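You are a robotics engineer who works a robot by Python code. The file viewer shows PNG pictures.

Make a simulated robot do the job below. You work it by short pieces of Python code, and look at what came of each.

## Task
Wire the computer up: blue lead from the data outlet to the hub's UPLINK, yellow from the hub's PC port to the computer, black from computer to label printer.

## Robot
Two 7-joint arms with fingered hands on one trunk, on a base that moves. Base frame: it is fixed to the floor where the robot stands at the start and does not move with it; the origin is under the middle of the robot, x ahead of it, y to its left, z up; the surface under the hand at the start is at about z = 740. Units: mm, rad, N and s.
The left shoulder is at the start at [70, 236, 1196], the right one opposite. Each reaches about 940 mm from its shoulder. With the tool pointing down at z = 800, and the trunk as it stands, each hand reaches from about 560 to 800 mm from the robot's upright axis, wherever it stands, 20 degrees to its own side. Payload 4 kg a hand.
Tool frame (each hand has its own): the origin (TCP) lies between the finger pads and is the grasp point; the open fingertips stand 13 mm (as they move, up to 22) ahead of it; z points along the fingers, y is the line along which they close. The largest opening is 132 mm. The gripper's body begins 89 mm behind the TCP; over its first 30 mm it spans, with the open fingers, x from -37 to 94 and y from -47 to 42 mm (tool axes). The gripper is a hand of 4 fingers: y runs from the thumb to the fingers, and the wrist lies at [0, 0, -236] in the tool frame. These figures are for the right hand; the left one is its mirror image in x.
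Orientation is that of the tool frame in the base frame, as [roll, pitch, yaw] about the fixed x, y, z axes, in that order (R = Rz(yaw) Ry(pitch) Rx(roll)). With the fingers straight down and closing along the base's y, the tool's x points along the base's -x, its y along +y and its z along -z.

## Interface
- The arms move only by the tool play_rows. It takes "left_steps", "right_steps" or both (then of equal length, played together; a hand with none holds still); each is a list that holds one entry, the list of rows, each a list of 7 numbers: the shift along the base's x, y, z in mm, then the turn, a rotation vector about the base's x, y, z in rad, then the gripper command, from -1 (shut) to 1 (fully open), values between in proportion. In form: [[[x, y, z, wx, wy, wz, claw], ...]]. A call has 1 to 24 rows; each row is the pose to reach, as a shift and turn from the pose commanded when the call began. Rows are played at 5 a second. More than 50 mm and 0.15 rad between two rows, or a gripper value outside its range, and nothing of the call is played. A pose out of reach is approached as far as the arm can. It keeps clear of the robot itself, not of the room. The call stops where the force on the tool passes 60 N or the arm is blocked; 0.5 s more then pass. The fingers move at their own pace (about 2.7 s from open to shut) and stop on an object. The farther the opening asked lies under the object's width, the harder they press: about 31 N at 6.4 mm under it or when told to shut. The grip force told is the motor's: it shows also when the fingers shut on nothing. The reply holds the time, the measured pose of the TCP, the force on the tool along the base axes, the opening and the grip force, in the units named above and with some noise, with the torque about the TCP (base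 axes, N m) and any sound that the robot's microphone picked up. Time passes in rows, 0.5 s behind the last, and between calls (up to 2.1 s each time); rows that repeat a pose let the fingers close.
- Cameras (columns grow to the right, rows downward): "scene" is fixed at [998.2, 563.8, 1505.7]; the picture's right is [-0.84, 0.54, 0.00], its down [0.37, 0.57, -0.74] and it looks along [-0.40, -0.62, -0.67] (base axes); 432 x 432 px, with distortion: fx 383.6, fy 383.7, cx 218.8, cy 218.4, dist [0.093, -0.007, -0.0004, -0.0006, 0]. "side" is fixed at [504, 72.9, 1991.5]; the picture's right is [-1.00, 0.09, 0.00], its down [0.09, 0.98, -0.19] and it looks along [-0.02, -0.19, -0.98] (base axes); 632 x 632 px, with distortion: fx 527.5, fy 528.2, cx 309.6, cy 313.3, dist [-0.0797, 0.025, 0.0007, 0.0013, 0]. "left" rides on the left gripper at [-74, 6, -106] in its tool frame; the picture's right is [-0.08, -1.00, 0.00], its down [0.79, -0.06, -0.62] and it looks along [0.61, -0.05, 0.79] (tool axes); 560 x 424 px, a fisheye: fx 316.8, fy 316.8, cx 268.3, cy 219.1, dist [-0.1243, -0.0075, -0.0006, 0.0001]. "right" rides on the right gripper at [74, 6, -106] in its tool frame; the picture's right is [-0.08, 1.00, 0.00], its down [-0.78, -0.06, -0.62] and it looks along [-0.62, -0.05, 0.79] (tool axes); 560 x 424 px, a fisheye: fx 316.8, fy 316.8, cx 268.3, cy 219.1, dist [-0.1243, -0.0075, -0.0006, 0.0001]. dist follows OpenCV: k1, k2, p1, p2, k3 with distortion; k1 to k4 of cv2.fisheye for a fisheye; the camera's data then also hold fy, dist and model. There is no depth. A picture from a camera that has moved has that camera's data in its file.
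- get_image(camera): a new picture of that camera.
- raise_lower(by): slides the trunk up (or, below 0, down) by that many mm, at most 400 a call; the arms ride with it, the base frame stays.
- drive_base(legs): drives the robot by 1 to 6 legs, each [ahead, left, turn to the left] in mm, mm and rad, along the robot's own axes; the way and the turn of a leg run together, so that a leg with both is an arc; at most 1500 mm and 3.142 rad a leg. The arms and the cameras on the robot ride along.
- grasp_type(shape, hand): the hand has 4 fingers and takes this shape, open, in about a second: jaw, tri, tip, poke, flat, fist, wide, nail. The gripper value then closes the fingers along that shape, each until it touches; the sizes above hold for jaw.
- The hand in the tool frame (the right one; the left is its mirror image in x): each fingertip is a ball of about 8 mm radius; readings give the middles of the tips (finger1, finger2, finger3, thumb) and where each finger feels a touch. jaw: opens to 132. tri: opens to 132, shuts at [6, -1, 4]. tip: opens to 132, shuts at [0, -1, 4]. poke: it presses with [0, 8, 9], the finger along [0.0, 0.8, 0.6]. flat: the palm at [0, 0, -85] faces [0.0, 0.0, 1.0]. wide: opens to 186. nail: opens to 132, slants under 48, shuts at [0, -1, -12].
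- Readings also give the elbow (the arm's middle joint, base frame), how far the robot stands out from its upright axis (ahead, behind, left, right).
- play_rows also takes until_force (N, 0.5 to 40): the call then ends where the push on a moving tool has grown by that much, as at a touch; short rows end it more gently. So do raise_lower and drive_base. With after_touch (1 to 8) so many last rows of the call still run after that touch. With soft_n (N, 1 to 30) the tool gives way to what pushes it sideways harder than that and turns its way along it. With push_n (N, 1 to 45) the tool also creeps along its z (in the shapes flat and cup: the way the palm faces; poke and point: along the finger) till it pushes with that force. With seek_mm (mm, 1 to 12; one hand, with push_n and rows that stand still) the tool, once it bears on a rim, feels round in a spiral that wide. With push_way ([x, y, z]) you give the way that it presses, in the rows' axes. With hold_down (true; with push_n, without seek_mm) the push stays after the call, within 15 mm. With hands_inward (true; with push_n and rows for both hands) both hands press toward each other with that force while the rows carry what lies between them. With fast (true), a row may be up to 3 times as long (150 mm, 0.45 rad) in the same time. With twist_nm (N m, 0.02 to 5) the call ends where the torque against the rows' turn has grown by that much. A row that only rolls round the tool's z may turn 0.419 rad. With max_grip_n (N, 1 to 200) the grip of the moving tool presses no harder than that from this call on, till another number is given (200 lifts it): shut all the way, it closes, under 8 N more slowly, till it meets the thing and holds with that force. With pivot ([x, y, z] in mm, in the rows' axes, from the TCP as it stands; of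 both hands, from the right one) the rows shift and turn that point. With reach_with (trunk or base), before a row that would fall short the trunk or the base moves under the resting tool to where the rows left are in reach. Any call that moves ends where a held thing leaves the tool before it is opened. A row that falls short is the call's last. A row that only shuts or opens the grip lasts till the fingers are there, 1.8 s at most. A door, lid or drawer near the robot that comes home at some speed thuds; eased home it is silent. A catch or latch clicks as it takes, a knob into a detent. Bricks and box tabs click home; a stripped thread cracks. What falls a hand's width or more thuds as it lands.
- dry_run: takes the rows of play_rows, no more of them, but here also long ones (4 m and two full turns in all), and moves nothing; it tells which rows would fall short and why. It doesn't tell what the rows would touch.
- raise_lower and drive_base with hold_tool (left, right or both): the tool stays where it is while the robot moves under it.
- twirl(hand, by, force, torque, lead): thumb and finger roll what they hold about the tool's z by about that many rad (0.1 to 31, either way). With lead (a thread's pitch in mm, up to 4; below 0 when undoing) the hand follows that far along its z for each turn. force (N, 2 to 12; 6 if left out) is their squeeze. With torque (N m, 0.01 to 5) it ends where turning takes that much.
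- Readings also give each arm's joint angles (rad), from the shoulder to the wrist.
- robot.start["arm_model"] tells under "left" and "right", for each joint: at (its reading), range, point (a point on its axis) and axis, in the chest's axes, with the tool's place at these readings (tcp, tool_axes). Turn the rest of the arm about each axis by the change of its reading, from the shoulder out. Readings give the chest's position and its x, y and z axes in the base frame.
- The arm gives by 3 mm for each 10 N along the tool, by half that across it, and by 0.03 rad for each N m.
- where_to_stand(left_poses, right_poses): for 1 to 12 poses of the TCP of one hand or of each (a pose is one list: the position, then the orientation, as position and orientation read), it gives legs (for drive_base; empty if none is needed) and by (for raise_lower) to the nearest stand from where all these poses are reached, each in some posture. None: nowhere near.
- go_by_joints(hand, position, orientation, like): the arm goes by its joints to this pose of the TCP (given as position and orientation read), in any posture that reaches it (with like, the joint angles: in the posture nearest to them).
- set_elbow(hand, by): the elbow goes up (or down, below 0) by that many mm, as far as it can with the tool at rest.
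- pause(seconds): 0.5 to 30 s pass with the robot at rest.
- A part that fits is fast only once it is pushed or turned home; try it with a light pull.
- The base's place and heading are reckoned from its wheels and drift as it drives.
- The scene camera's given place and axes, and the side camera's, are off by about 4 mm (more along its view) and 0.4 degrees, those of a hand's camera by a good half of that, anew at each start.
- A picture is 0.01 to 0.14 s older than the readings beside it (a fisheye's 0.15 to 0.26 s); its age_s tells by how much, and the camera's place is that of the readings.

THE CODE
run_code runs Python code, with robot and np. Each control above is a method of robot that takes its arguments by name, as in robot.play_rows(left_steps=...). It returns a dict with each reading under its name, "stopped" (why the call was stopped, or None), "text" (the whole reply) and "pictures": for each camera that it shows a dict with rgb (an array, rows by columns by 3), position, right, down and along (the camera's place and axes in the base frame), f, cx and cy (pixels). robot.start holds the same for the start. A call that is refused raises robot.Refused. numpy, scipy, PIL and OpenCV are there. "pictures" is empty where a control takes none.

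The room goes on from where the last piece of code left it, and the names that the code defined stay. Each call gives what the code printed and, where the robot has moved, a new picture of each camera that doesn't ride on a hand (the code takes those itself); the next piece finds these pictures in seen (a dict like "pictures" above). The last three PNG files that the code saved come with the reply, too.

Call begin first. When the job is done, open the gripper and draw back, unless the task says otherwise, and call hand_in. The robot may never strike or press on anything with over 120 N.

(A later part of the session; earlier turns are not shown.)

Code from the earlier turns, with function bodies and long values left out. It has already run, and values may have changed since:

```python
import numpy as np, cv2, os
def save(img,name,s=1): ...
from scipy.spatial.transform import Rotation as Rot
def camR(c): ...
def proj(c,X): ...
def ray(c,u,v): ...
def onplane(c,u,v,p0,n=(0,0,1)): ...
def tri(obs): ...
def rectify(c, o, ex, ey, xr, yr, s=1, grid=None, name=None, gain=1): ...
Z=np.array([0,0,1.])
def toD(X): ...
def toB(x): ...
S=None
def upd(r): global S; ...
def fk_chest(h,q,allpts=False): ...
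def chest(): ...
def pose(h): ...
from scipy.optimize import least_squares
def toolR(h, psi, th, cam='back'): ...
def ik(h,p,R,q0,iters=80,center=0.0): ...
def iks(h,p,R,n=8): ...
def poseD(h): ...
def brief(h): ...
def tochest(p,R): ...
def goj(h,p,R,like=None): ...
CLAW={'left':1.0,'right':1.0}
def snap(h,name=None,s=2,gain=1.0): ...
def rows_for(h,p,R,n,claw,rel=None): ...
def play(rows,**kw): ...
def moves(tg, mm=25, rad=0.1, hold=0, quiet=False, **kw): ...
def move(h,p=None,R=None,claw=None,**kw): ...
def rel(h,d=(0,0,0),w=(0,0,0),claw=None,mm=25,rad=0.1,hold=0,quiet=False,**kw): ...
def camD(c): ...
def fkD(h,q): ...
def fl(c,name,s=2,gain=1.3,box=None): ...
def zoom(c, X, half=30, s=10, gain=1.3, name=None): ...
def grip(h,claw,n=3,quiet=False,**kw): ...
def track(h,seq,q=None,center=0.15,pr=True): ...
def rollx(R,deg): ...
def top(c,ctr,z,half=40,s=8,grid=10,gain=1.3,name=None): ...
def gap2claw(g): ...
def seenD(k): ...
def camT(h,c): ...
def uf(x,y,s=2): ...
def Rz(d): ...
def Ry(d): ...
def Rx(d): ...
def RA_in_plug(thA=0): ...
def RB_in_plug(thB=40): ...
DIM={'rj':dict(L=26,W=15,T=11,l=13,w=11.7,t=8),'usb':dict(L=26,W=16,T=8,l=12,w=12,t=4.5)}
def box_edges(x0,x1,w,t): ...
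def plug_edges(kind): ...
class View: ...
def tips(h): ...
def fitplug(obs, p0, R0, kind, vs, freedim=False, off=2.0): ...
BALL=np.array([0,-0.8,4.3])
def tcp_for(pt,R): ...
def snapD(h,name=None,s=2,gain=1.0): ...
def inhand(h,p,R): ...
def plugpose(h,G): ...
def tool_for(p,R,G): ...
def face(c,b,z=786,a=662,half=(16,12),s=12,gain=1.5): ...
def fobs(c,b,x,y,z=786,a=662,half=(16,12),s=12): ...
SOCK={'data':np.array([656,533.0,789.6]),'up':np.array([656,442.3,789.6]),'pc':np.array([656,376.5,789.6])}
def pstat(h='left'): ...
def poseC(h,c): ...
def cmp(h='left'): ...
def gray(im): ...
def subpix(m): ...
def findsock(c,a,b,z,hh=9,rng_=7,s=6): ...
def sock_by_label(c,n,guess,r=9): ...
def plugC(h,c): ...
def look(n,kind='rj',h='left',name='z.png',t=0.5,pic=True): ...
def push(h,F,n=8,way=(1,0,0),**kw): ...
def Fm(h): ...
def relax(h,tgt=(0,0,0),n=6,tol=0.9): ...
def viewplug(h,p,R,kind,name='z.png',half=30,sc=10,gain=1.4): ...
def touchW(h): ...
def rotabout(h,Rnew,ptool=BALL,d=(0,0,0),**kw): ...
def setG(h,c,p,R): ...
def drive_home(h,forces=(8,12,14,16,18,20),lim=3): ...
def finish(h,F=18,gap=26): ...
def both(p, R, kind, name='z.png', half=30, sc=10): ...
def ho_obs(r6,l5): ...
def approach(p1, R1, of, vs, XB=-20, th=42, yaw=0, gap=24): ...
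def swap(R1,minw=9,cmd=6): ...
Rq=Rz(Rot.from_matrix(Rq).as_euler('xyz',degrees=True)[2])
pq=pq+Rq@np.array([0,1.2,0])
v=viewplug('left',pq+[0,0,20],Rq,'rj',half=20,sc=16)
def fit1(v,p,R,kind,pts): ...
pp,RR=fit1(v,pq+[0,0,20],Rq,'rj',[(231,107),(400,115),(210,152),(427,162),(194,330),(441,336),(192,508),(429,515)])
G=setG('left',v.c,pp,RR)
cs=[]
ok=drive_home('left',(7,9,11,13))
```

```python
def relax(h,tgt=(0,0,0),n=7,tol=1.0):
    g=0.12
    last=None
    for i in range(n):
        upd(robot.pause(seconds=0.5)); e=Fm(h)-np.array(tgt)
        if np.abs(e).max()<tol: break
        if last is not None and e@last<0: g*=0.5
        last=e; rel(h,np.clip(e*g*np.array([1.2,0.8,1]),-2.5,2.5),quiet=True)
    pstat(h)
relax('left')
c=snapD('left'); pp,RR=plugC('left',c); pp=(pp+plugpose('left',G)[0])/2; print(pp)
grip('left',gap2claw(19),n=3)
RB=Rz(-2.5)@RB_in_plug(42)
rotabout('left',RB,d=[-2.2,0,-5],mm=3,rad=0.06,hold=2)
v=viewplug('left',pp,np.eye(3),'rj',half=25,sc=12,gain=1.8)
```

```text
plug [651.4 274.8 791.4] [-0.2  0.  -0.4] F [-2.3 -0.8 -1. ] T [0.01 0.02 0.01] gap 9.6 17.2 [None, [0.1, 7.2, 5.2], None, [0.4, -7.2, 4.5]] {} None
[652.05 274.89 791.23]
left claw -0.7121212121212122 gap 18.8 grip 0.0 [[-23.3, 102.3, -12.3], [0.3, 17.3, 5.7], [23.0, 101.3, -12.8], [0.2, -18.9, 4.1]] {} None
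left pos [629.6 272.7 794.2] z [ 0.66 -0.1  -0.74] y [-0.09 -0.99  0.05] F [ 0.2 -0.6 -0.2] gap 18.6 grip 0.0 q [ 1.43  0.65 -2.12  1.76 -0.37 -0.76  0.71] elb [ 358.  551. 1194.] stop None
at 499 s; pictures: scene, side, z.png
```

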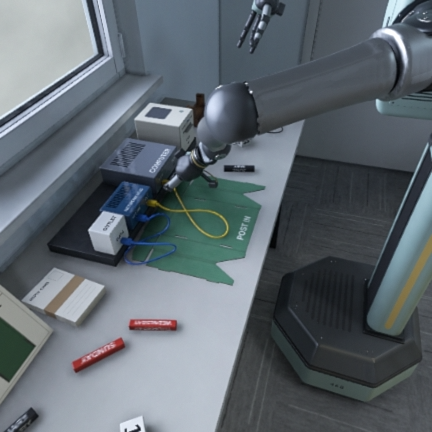

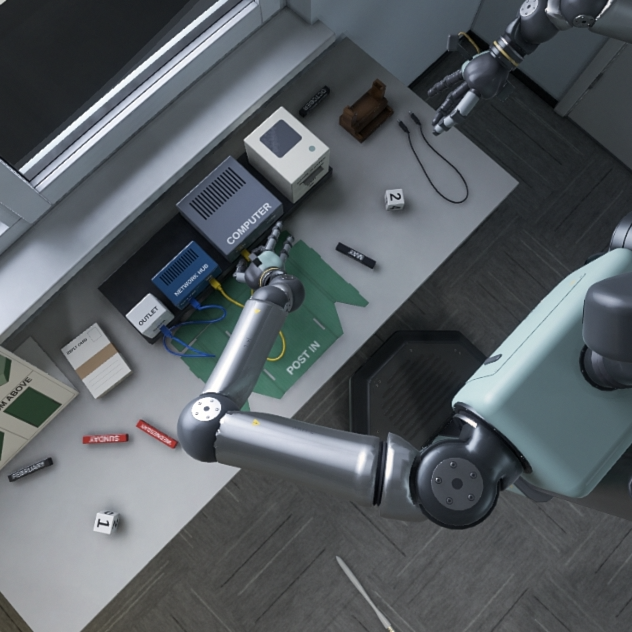

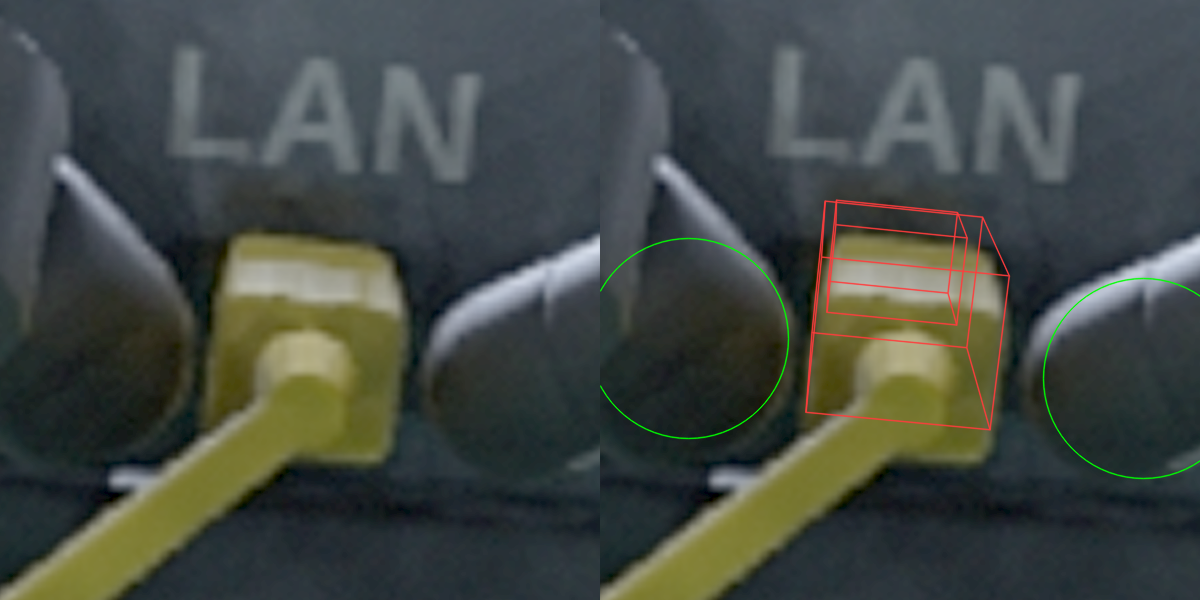

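```python
G=setG('left',v.c,pp-2.9*v.ey,np.eye(3))
rel('left',[0,0.4,-0.3],quiet=True)
grip('left',gap2claw(6),n=3,max_grip_n=5,quiet=True)
grip('left',gap2claw(6),n=4,max_grip_n=30)
ok=drive_home('left',(10,13,15,17,19,21)); print(ok)
d=look('lan')
```

```text
left claw -0.9090909090909091 gap 11.7 grip 26.8 [[-22.5, 77.2, 4.4], [0.6, 13.3, 3.5], [23.2, 78.0, 4.1], [0.9, -13.1, 3.2]] {'left_touch': [None, [0.5, 8.4, 4.2], None, [-0.3, -6.1, 2.8]]} None
plug [653.4 275.4 787.5] [ 0.   0.4 -0.2] F [-8.2  0.7  0.3] T [-0.02  0.02  0.02] gap 11.7 28.5 [None, [0.4, 7.7, 3.8], None, [0.5, -5.8, 2.7]] {} None
plug [655.4 275.7 788.8] [ 0.   0.3 -0. ] F [-10.4   1.1   0.2] T [-0.01  0.03  0.01] gap 11.7 28.8 [None, [-0.4, 7.6, 3.8], None, [-0.3, -5.9, 3.6]] {'heard': 'snap'} None
True
plug [657.  275.3 787.6] [ 0.1  0.3 -0.3] sock [659.  273.2 789. ] 0.85 sock-nose [-11.   -2.    1.5] F [-9.5  0.9  0.1]
at 506 s; pictures: scene, side, z.png
```

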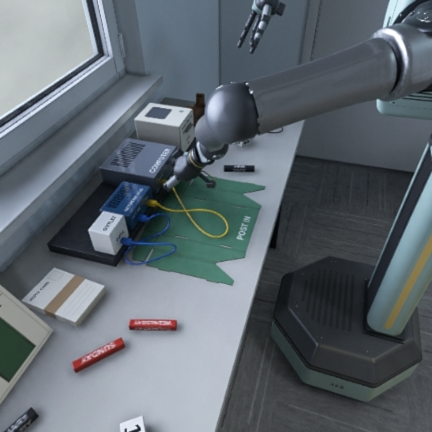

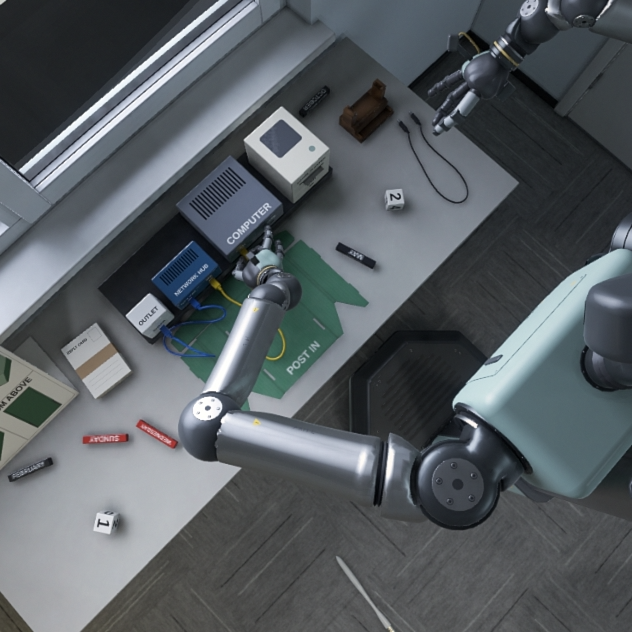

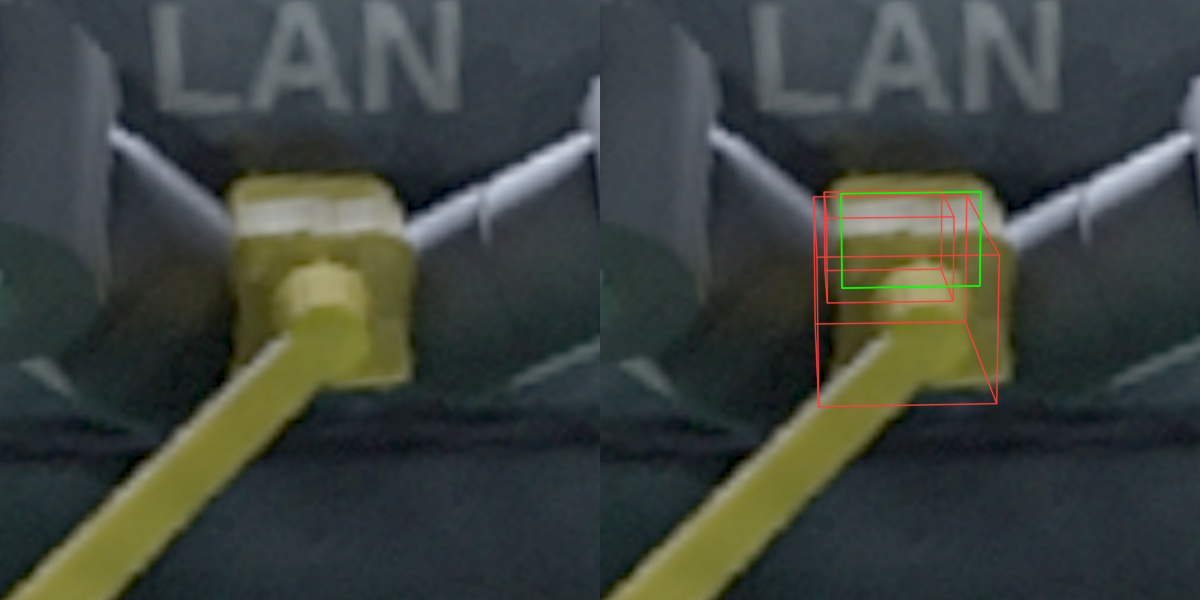

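```python
finish('left')
move('left',[570,400,1000],toolR('left',0,35),quiet=True)
seqR=[([500,-200,1000],toolR('right',150,0)),([540,-250,950],toolR('right',70,0)),([590,-280,860],toolR('right',-8,5)),([620,-270,757],toolR('right',-8,0))]
q=track('right',seqR)
```

```text
plug [657.  275.  786.7] [ 0.1  0.7 -0.4] F [-15.1   0.7   0.1] T [0.01 0.04 0.03] gap 11.7 29.1 [None, [0.5, 8.0, 4.1], None, [0.3, -5.7, 2.8]] {} None
plug [656.4 274.3 787.3] [-0.1  0.2 -0.1] F [-3.4 -1.3 -0.2] T [-0.05  0.    0.04] gap 11.6 28.3 [None, [-0.7, 8.1, 3.8], None, [-0.3, -6.6, 3.2]] {} None
plug [655.8 275.3 789.2] [0.  0.  0.1] F [ 1.3 -1.7  0.6] T [-0.01 -0.03  0.04] gap 11.7 27.2 [None, [0.3, 8.3, 4.8], None, [0.2, -5.9, 2.7]] {} None
plug [655.7 275.3 789.2] [0.  0.  0.1] F [2.3 0.3 0.2] T [ 0.04 -0.    0.01] gap 11.8 27.8 [None, [-0.1, 7.2, 3.9], None, [0.5, -5.7, 2.9]] {} None
left pos [604.5 272.5 867.1] z [ 0.67 -0.1  -0.74] y [-0.09 -0.99  0.06] F [-0.3 -0.4  0.5] gap 26.2 grip 0.0 q [ 1.52  0.74 -2.    1.97 -0.64 -0.82  0.86] elb [ 345.  576. 1229.] stop None
[ 500 -200 1000] [ 2.1   0.93 -2.13  1.87 -1.36  0.26 -1.74] err 0.0000 marg 0.10 elb [ 274. -368. 1359.]
[ 540 -250  950] [ 1.91  0.93 -2.07  1.62 -1.34  0.19 -0.57] err 0.0000 marg 0.12 elb [ 288. -369. 1320.]
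[ 590 -280  860] [ 1.59  0.9  -1.88  1.36 -1.21  0.02  0.6 ] err 0.0000 marg 0.26 elb [ 305. -361. 1251.]
[ 620 -270  757] [ 1.35  0.62 -1.84  0.83 -1.15  0.12  0.4 ] err 0.0000 marg 0.32 elb [ 359. -283. 1181.]
at 525 s; pictures: scene, side
```

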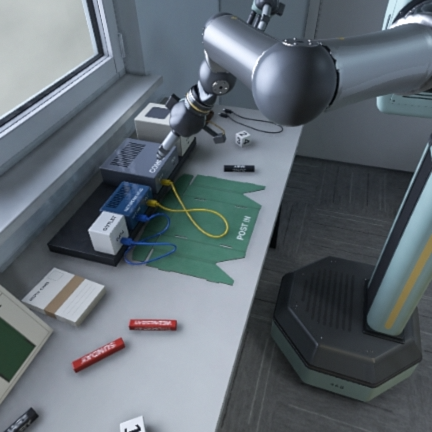

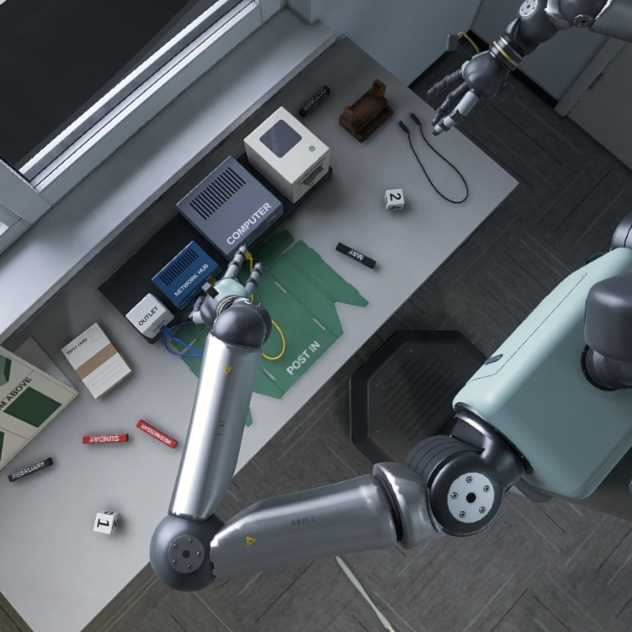

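```python
for p_,R_ in seqR[:3]:
    r=move('right',p_,R_,claw=gap2claw(32),quiet=True)
    if r['stopped']: break
move('right',[610,-270,835],toolR('right',-8,0),hold=3,quiet=True); c1=snapD('right')
move('right',[615,-290,800],toolR('right',-8,0),hold=3); c2=snapD('right')
save(np.hstack([top(c1,[635,-275],756,half=48,s=7,gain=1.6),top(c2,[635,-275],756,half=48,s=7,gain=1.6)]),'z.png')
fl(c2,'r1.png');
```

```text
right pos [ 616.2 -290.3  798.8] z [-0. -0. -1.] y [ 0.14  0.99 -0.  ] F [-0.1  0.6  0.5] gap 31.4 grip 0.1 q [ 1.53  0.69 -2.06  1.   -1.11  0.25  0.51] elb [ 351. -308. 1228.] stop None
at 537 s; pictures: scene, side, z.png, r1.png
```

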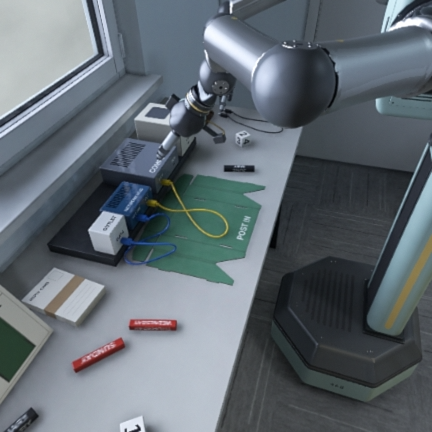

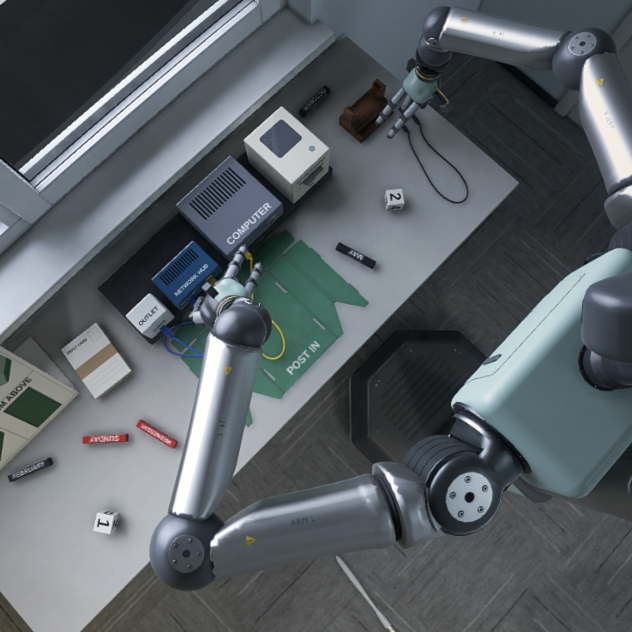

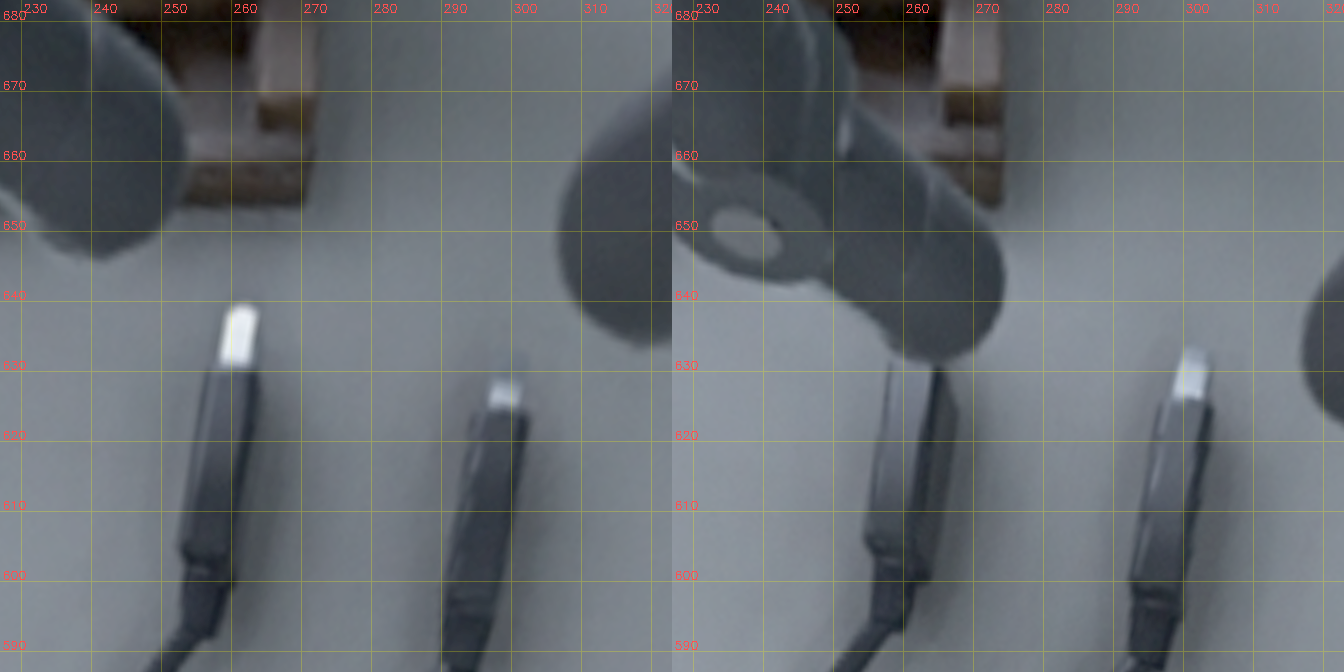

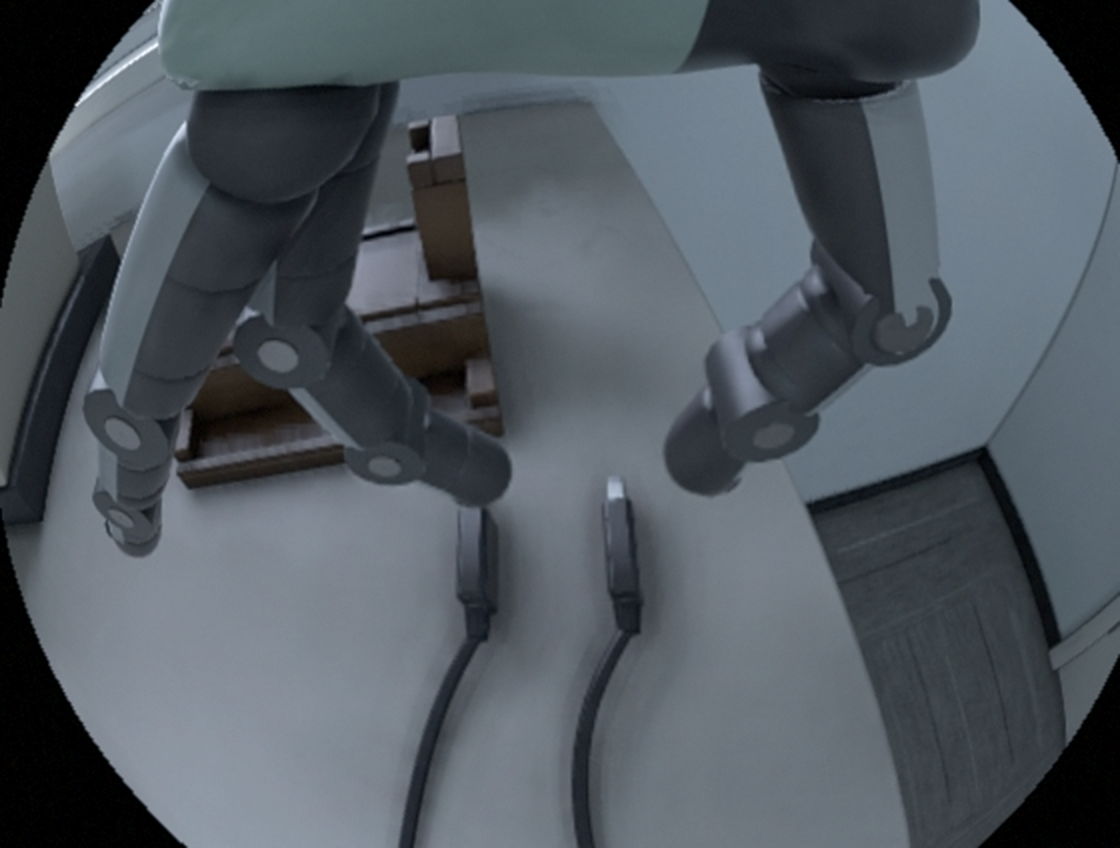

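```python
DIM['usb'].update(L=26,l=11)
pk=np.array([625.2,-299.6,748.2]); Rk=Rz(-9)@Rx(90)
Rg=Rk@RA_in_plug(0)
move('right',tcp_for(pk+Rk@np.array([-10,22,0]),Rg),Rg,claw=gap2claw(18),mm=10,hold=3)
v=viewplug('right',pk,Rk,'usb',name='z2.png')
rel('right',[0,0,-22],mm=2,until_force=2); print(touchW('right'),(tips('right')-pk)@Rk)
v=viewplug('right',pk,Rk,'usb')
```

```text
right pos [ 615.5 -297.6  776.1] z [ 0.01  0.08 -1.  ] y [0.16 0.98 0.08] F [ 0.4 -0.2 -0.2] gap 18.2 grip 0.0 q [ 1.47  0.7  -2.04  0.93 -1.04  0.32  0.47] elb [ 345. -314. 1210.] stop None
right pos [ 616.8 -296.2  756.4] z [ 0.01  0.08 -1.  ] y [0.16 0.98 0.08] F [-0.7  0.4  0.9] gap 18.5 grip 0.1 q [ 1.42  0.68 -2.04  0.87 -1.01  0.33  0.46] elb [ 351. -304. 1197.] stop stopped in row 11 (right hand): the force on the tool changed by as much as was asked; the commanded pose now lies on the row's line, as far along as the tool got
[None, None, None, [612.1, -315.0, 741.5]] [[ -31.67   28.82 -103.89]
 [  -8.42    4.61  -19.46]
 [  14.23   27.5  -101.24]
 [  -9.55    3.24   15.75]]
at 542 s; pictures: scene, side, z2.png, z.png
```

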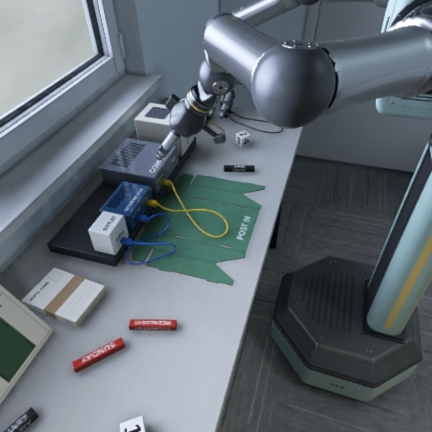

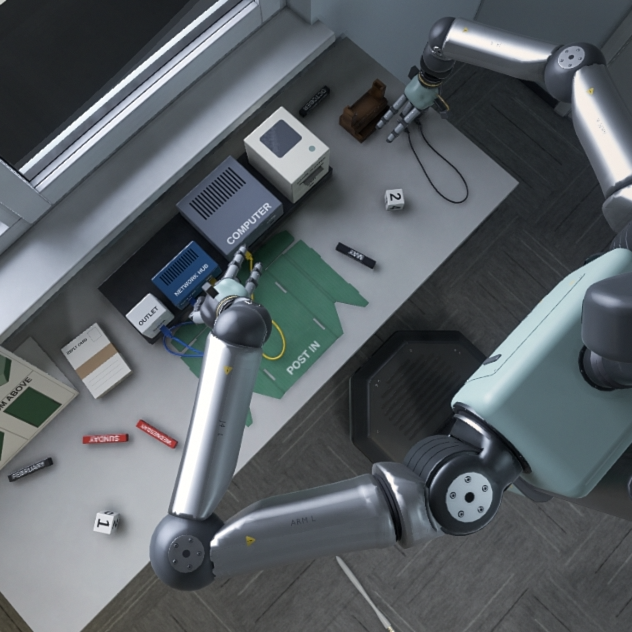

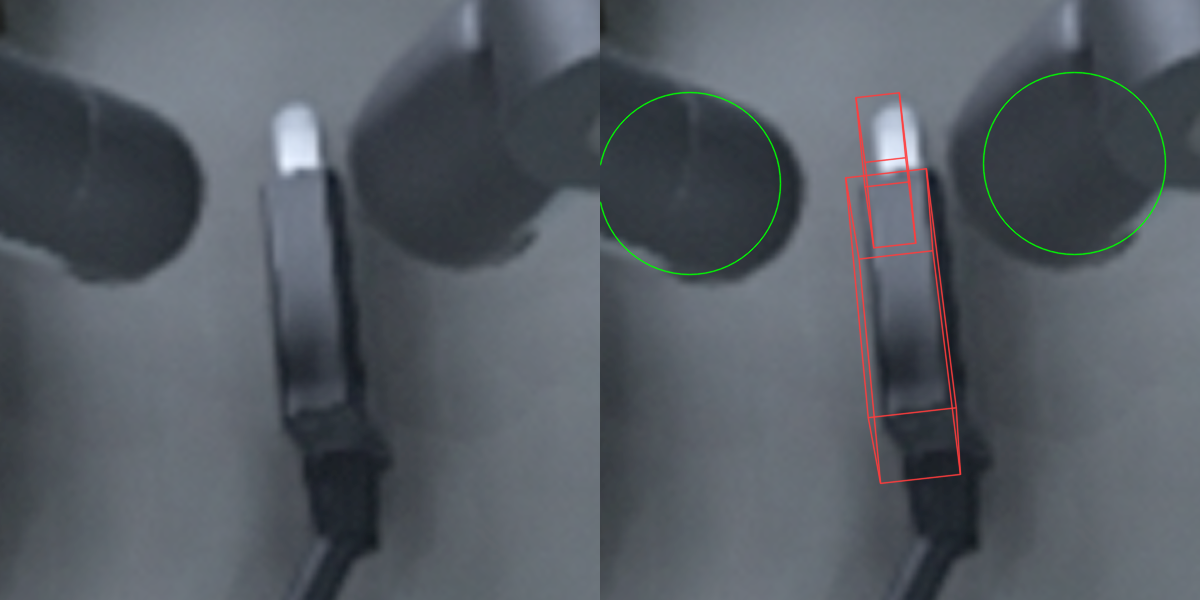

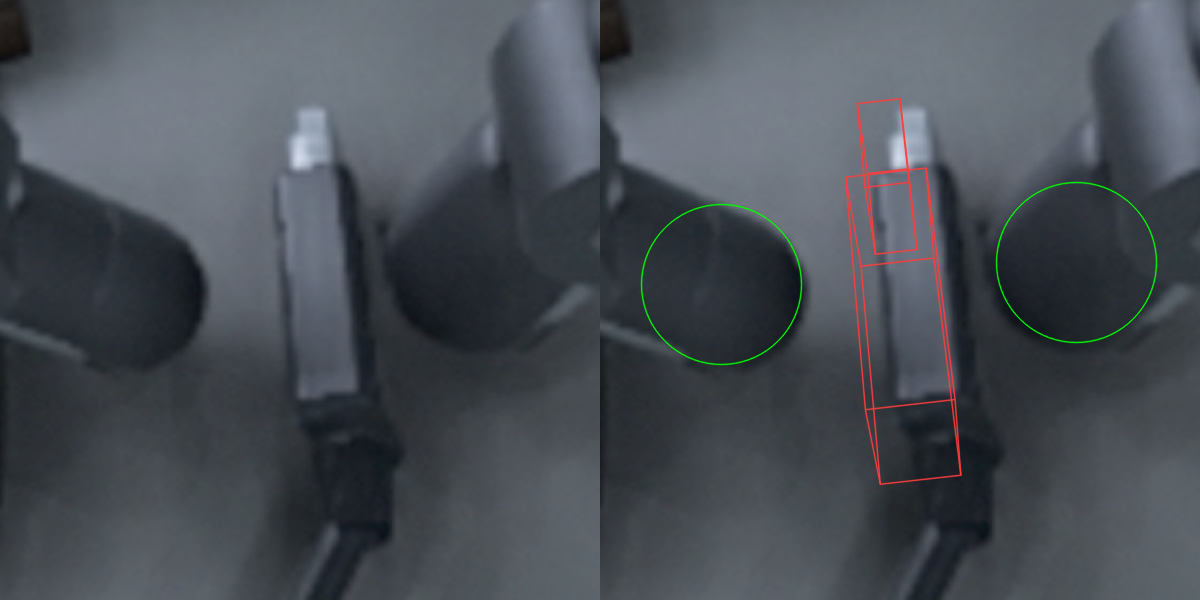

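```python
rel('right',Rk@np.array([0,0.5,2.5]),hold=1,quiet=True)
grip('right',gap2claw(1),n=3,max_grip_n=8)
rel('right',[-4,0,25],mm=6,quiet=True)
grip('right',gap2claw(0.5),n=3,max_grip_n=22)
v=viewplug('right',pk+[-4,0,25]+Rk@np.array([0,0,3]),Rk,'usb',half=25,sc=12,gain=1.7)
```

```text
right claw -0.9848484848484849 gap 5.9 grip 8.2 [[23.0, 92.3, -4.1], [0.7, 10.0, 4.7], [-23.6, 89.0, -1.3], [0.1, -11.2, 3.5]] {'right_touch': [None, [-0.1, 5.3, 4.3], None, [-0.1, -3.5, 2.5]]} None
right claw -0.9924242424242424 gap 5.4 grip 22.2 [[23.0, 79.6, 2.7], [0.0, 9.3, 3.7], [-22.7, 77.9, 3.4], [0.6, -10.3, 3.0]] {'right_touch': [None, [0.3, 4.8, 3.9], None, [0.0, -4.1, 4.1]]} None
at 546 s; pictures: scene, side, z.png
```

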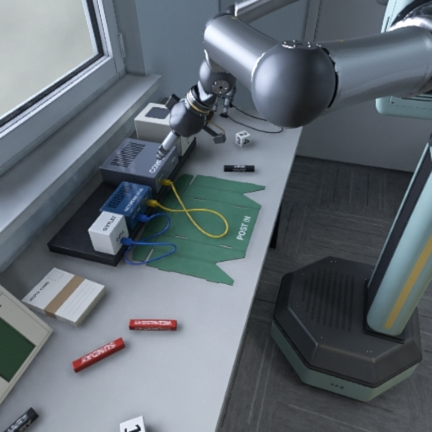

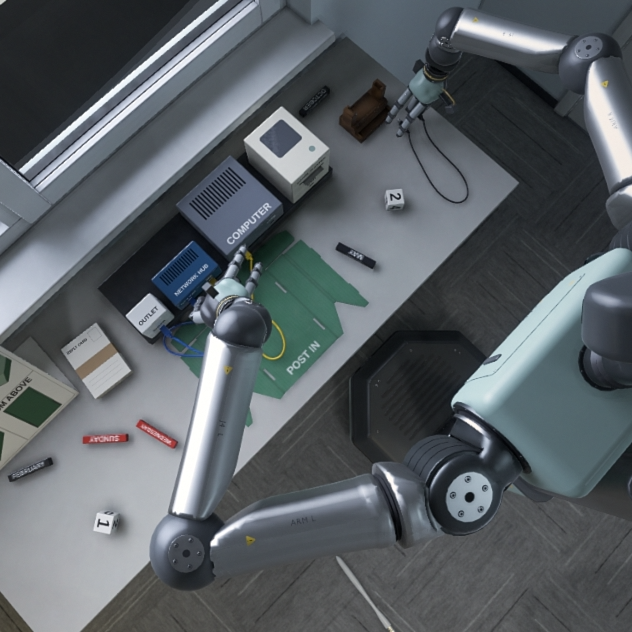

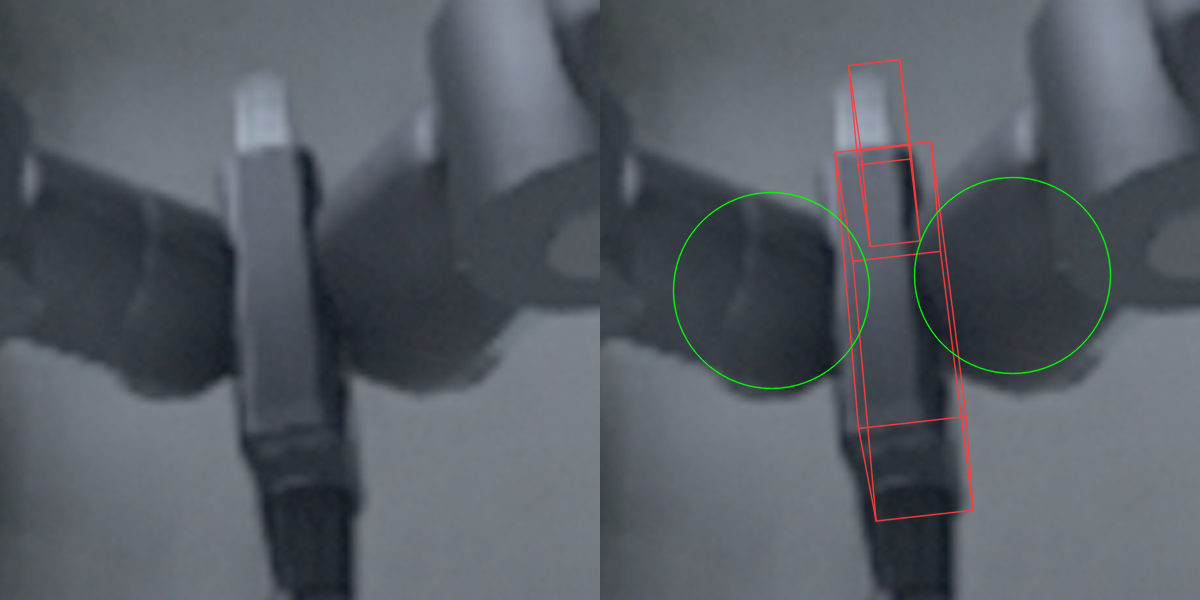

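```python
GA=setG('right',v.c,pk+[-4,0,25]+Rk@np.array([0,0,3])-1.3*v.ex,Rk); print(GA[0])
move('right',[570,-280,930],toolR('right',0,0),mm=15,quiet=True)
move('right',[600,-230,1120],toolR('right',15,5),mm=15)
up=min(210,S['trunk travel left (down, up)'][1]-3)
r=upd(robot.raise_lower(by=up)); brief('right')
move('right',[590,-200,1385],toolR('right',30,10),mm=10)
upd(robot.pause(seconds=1.5))
```

```text
[-10.64   0.02   7.28]
right pos [ 599.1 -225.7 1120.3] z [ 0.09  0.02 -1.  ] y [-0.26  0.97 -0.  ] F [ 0.2  0.7 -0.2] gap 5.4 grip 21.8 q [ 2.31  0.7  -2.27  1.43 -1.38  0.52  0.35] elb [ 291. -313. 1429.] stop None
right pos [ 599.4 -227.5 1322. ] z [ 0.09  0.02 -1.  ] y [-0.26  0.97 -0.  ] F [0.1 0.2 0.8] gap 5.4 grip 21.9 q [ 2.31  0.7  -2.28  1.44 -1.37  0.53  0.35] elb [ 286. -312. 1634.] stop None
right pos [ 591.  -198.  1387.2] z [ 0.15  0.09 -0.98] y [-0.5   0.86 -0.  ] F [ 0.2 -0.2 -0.2] gap 5.4 grip 22.4 q [ 2.47  0.7  -2.3   1.5  -1.35  0.63  0.15] elb [ 259. -315. 1664.] stop None
at 558 s; pictures: scene, side
```

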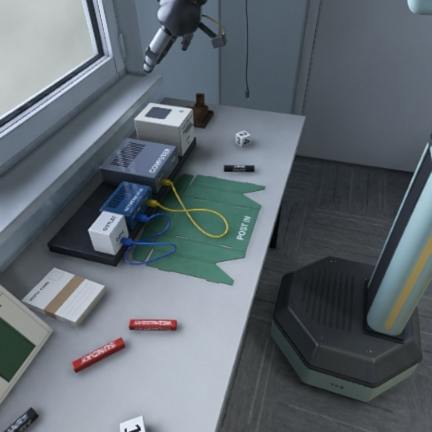

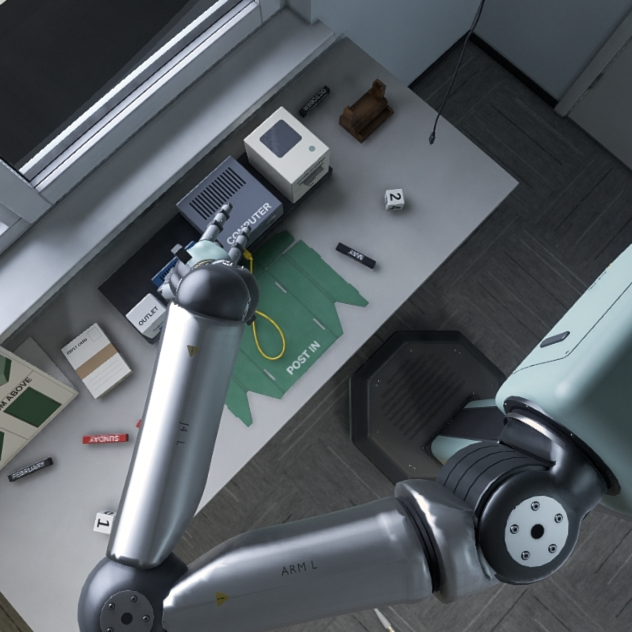

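```python
for p_,psi in [([550,-130,1385],75),([500,-30,1385],135),([455,90,1385],200)]:
    r=move('right',p_,toolR('right',psi,5),mm=8,rad=0.06,quiet=True)
    if r['stopped']: break
brief('right'); upd(robot.pause(seconds=3))
def hangR(hT):
    T=np.array([np.cos(np.radians(hT)),np.sin(np.radians(hT)),0]); X=-Z; return np.array([X,np.cross(T,X),T]).T
for hT in [45,75,105,135,165,195]:
    q,e,m,pts=ik('left',*tochest(np.array([535,115,880.]),hangR(hT)@RB_in_plug(38)),[1.4,0.6,-1.8,1.5,-0.6,0.3,-1.9],40,0.3); print(hT,q,round(e,4),round(m,2))
```

```text
right pos [ 455.    91.3 1383.4] z [-0.09 -0.03 -1.  ] y [ 0.34 -0.94 -0.  ] F [ 1.3  0.7 -0.4] gap 5.5 grip 21.7 q [ 2.61  0.13 -2.2   1.76 -0.96  1.   -1.93] elb [ 258. -129. 1749.] stop None
45 [ 0.91 -0.11 -2.54  0.03  0.3   1.5  -3.  ] 0.7288 0.0
75 [ 1.2   0.13 -2.57  0.79  0.71  0.66 -3.  ] 0.4507 0.0
105 [ 1.31  0.24 -2.57  1.31  0.56 -0.01 -3.  ] 0.3888 0.0
135 [ 1.24  0.23 -2.57  1.5   0.47 -0.64 -3.  ] 0.0671 0.0
165 [ 1.2   0.06 -2.43  1.49 -0.12 -1.15 -2.31] 0.0 0.13
195 [ 0.89 -0.05 -1.88  1.14 -0.81 -1.42 -1.88] 0.0 0.35
at 575 s; pictures: scene, side
```

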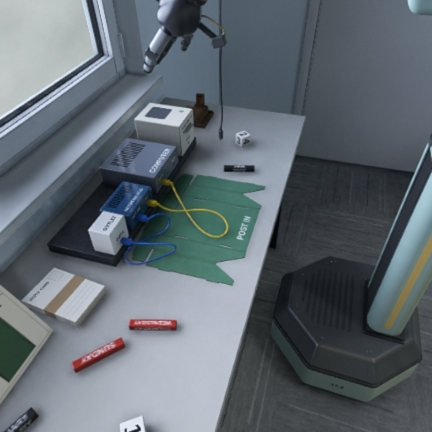

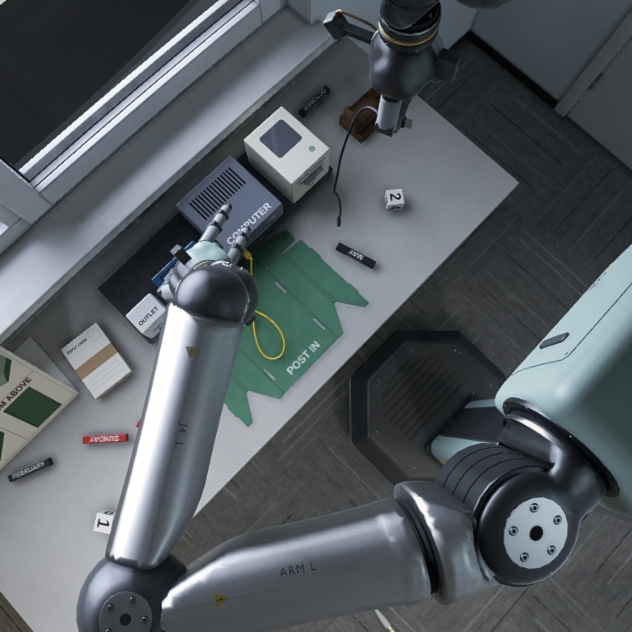

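```python
ph,e=tri([(seenD('scene'),220.5,134),(seenD('side'),338.5,222.5)]); print(ph,e)
for hT in [30,60,90,120,150,180,210,240]:
    o=iks('left',*tochest(ph,hangR(hT)@RB_in_plug(38)),n=14); print(hT,[(round(m,2),q.round(1).tolist()) for m,q,e in o[:3]])
```

```text
[525.24  81.14 875.35] [0.13, 0.13]
30 []
60 [(np.float64(0.36), [1.0, -0.0, -2.1, 0.4, -0.5, 1.1, 2.0]), (np.float64(0.19), [0.7, -0.2, 0.7, 0.3, -0.6, -1.4, -0.2]), (np.float64(0.1), [0.8, -0.3, 0.8, 0.3, 0.6, -1.4, -1.2])]
90 [(np.float64(0.63), [0.6, 0.3, -1.0, 1.0, -0.8, 0.1, 1.7])]
120 [(np.float64(0.7), [0.2, 0.3, -0.7, 1.4, -0.4, -0.4, 1.8])]
150 [(np.float64(0.66), [0.2, 0.3, -1.1, 1.5, 0.4, -0.6, 2.0]), (np.float64(0.02), [1.2, 0.1, -2.5, 1.5, 0.2, -1.0, -2.7])]
180 [(np.float64(0.35), [1.0, -0.1, -2.1, 1.3, -0.6, -1.3, -2.0]), (np.float64(0.3), [0.1, -0.1, -1.1, 1.2, 1.0, -0.6, 1.8])]
210 [(np.float64(0.14), [0.8, -0.3, -1.7, 0.8, -0.7, -1.5, -2.0]), (np.float64(0.01), [0.5, -0.4, -1.6, 0.5, 1.1, -1.3, 2.6])]
240 []
at 575 s; pictures: none, as the robot has not moved
```

```python
from scipy.spatial.transform import Slerp
Rh_=hangR(120); RBh=Rh_@RB_in_plug(38)
p0_,R0_=poseD('left'); pre=ph+Rh_[:,2]*110+[0,0,10]
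sl=Slerp([0,1],Rot.from_matrix([R0_,RBh])); print(np.degrees(Rot.from_matrix(RBh@R0_.T).as_rotvec()))
seqH=[([560,370,1080],sl(0.2).as_matrix()),([530,330,980],sl(0.5).as_matrix()),([500,270,920],sl(0.8).as_matrix()),(pre,RBh)]
q=track('left',seqH)
```

```text
[-90.48  46.03  93.3 ]
[ 560  370 1080] [ 1.44  1.02 -1.73  2.01 -0.96 -0.48  1.27] err 0.0000 marg 0.50 elb [ 279.  645. 1424.]
[530 330 980] [ 1.05  1.02 -1.56  1.85 -0.68 -0.32  1.61] err 0.0000 marg 0.66 elb [ 253.  645. 1351.]
[500 270 920] [ 0.65  0.96 -1.37  1.75 -0.36 -0.18  1.99] err 0.0000 marg 0.77 elb [ 214.  632. 1281.]
[470. 176. 885.] [ 0.33  0.75 -1.18  1.68 -0.15 -0.21  2.16] err 0.0000 marg 0.83 elb [ 171.  581. 1200.]
at 575 s; pictures: none, as the robot has not moved
```

```python
for p_,R_ in seqH:
    r=move('left',p_,R_,claw=gap2claw(40),quiet=True)
    if r['stopped']: break
brief('left'); upd(robot.pause(seconds=2))
ca=snapD('left')
rel('left',Rh_[:,1]*50+[0,0,-30],hold=3,quiet=True); cb=snapD('left')
va=View(ca,ph,40,8,gain=1.8,up=Z); vb=View(cb,ph,40,8,gain=1.8,up=Z)
save(np.hstack([va.im,vb.im]),'z.png'); fl(ca,'l1.png');
```

```text
left pos [469.6 176.5 887.2] z [ 0.46 -0.64 -0.62] y [0.84 0.55 0.05] F [0.  0.5 0.8] gap 39.0 grip 0.1 q [ 0.7   0.79 -1.73  1.7   0.12 -0.22  2.4 ] elb [ 240.  588. 1249.] stop None
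at 588 s; pictures: scene, side, z.png, l1.png
```

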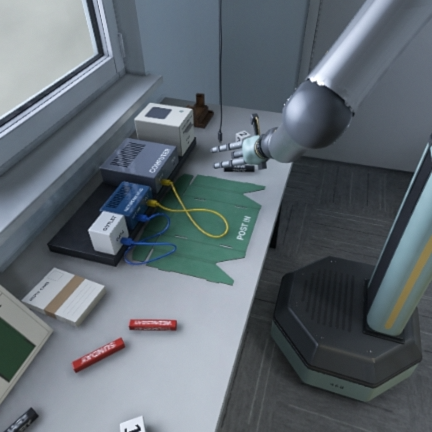

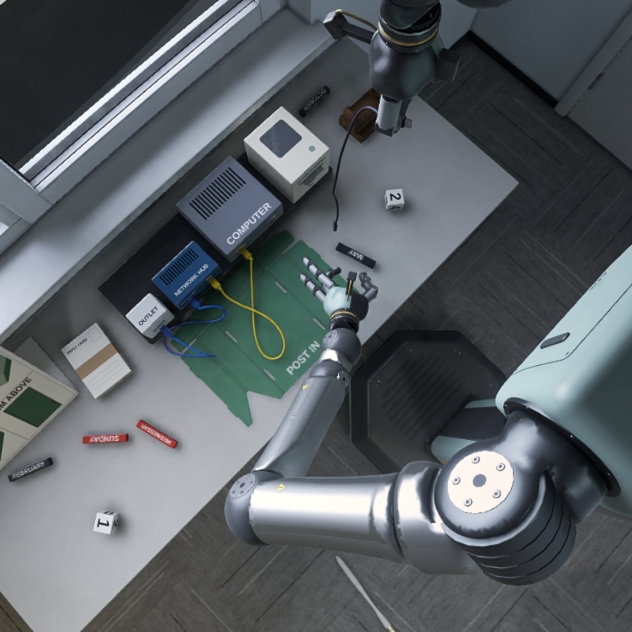

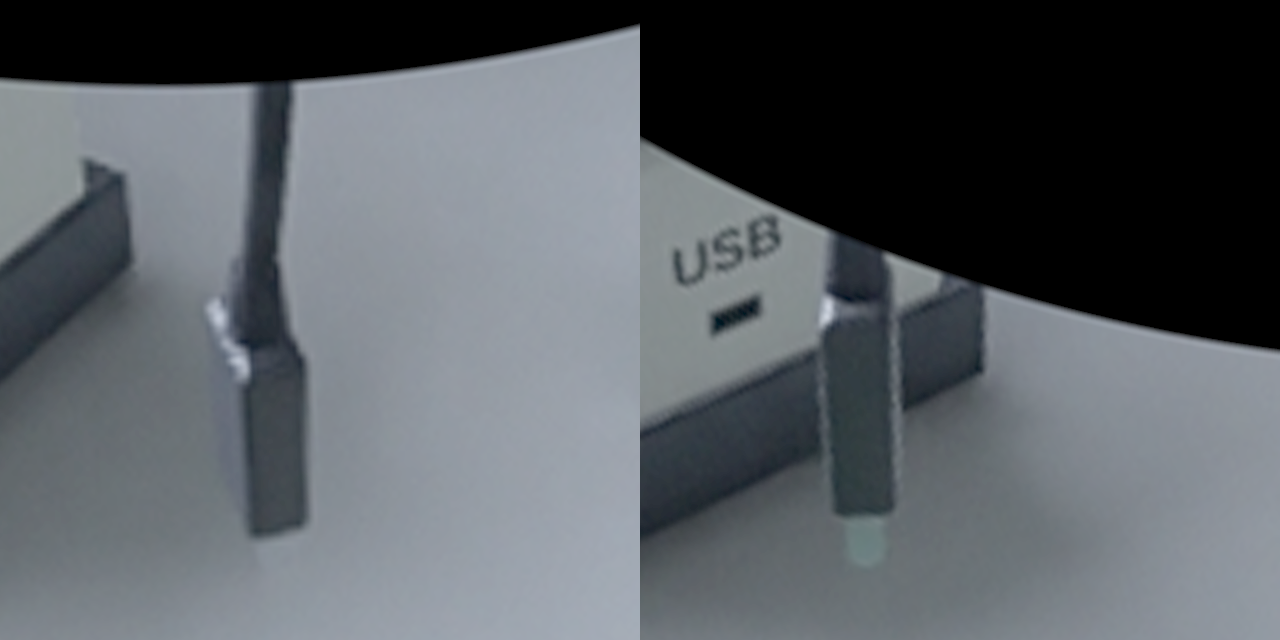

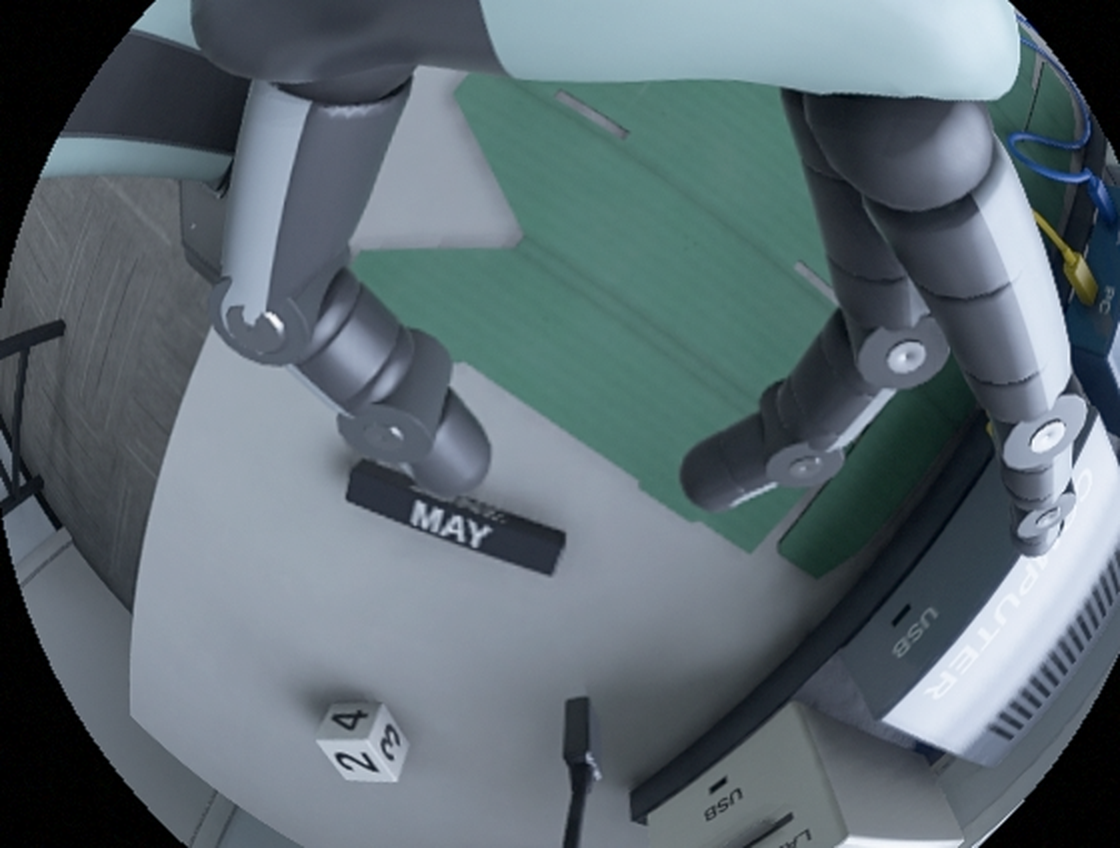

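```python
print(cb['position'],np.degrees(np.arctan2(*(cb['position']-ph)[[1,0]])))
pa,Ra=poseD('right'); piv=np.array([527,86,pa[2]])
n=24; rows=[]
for i in range(n):
    s_=(1-np.cos(np.pi*(i+1)/n))/2; an=-95*s_
    rows.append(list(toB(piv+Rz(an)@(pa-piv)-pa))+[0,0,np.radians(an),CLAW['right']])
play({'right':rows}); brief('right')
rel('left',-Rh_[:,1]*50+Rh_[:,2]*-20+[0,0,35],quiet=True)
upd(robot.pause(seconds=20))
ims=[]
for i in range(4):
    upd(robot.pause(seconds=0.5)); ca=snapD('left'); va=View(ca,ph,40,4,gain=1.8,up=Z); ims.append(va.im)
save(np.hstack(ims),'z.png')
```

```text
[401.98 183.03 979.48] 140.42078583555556
right pos [ 539.3  155.4 1383.8] z [-0.03  0.08 -1.  ] y [-0.96 -0.26  0.  ] F [-0.9  0.1  0.9] gap 5.1 grip 21.8 q [ 2.35  0.02 -2.05  1.35 -1.23  0.9  -0.52] elb [ 324.  -90. 1693.] stop None
at 618 s; pictures: scene, side, z.png
```

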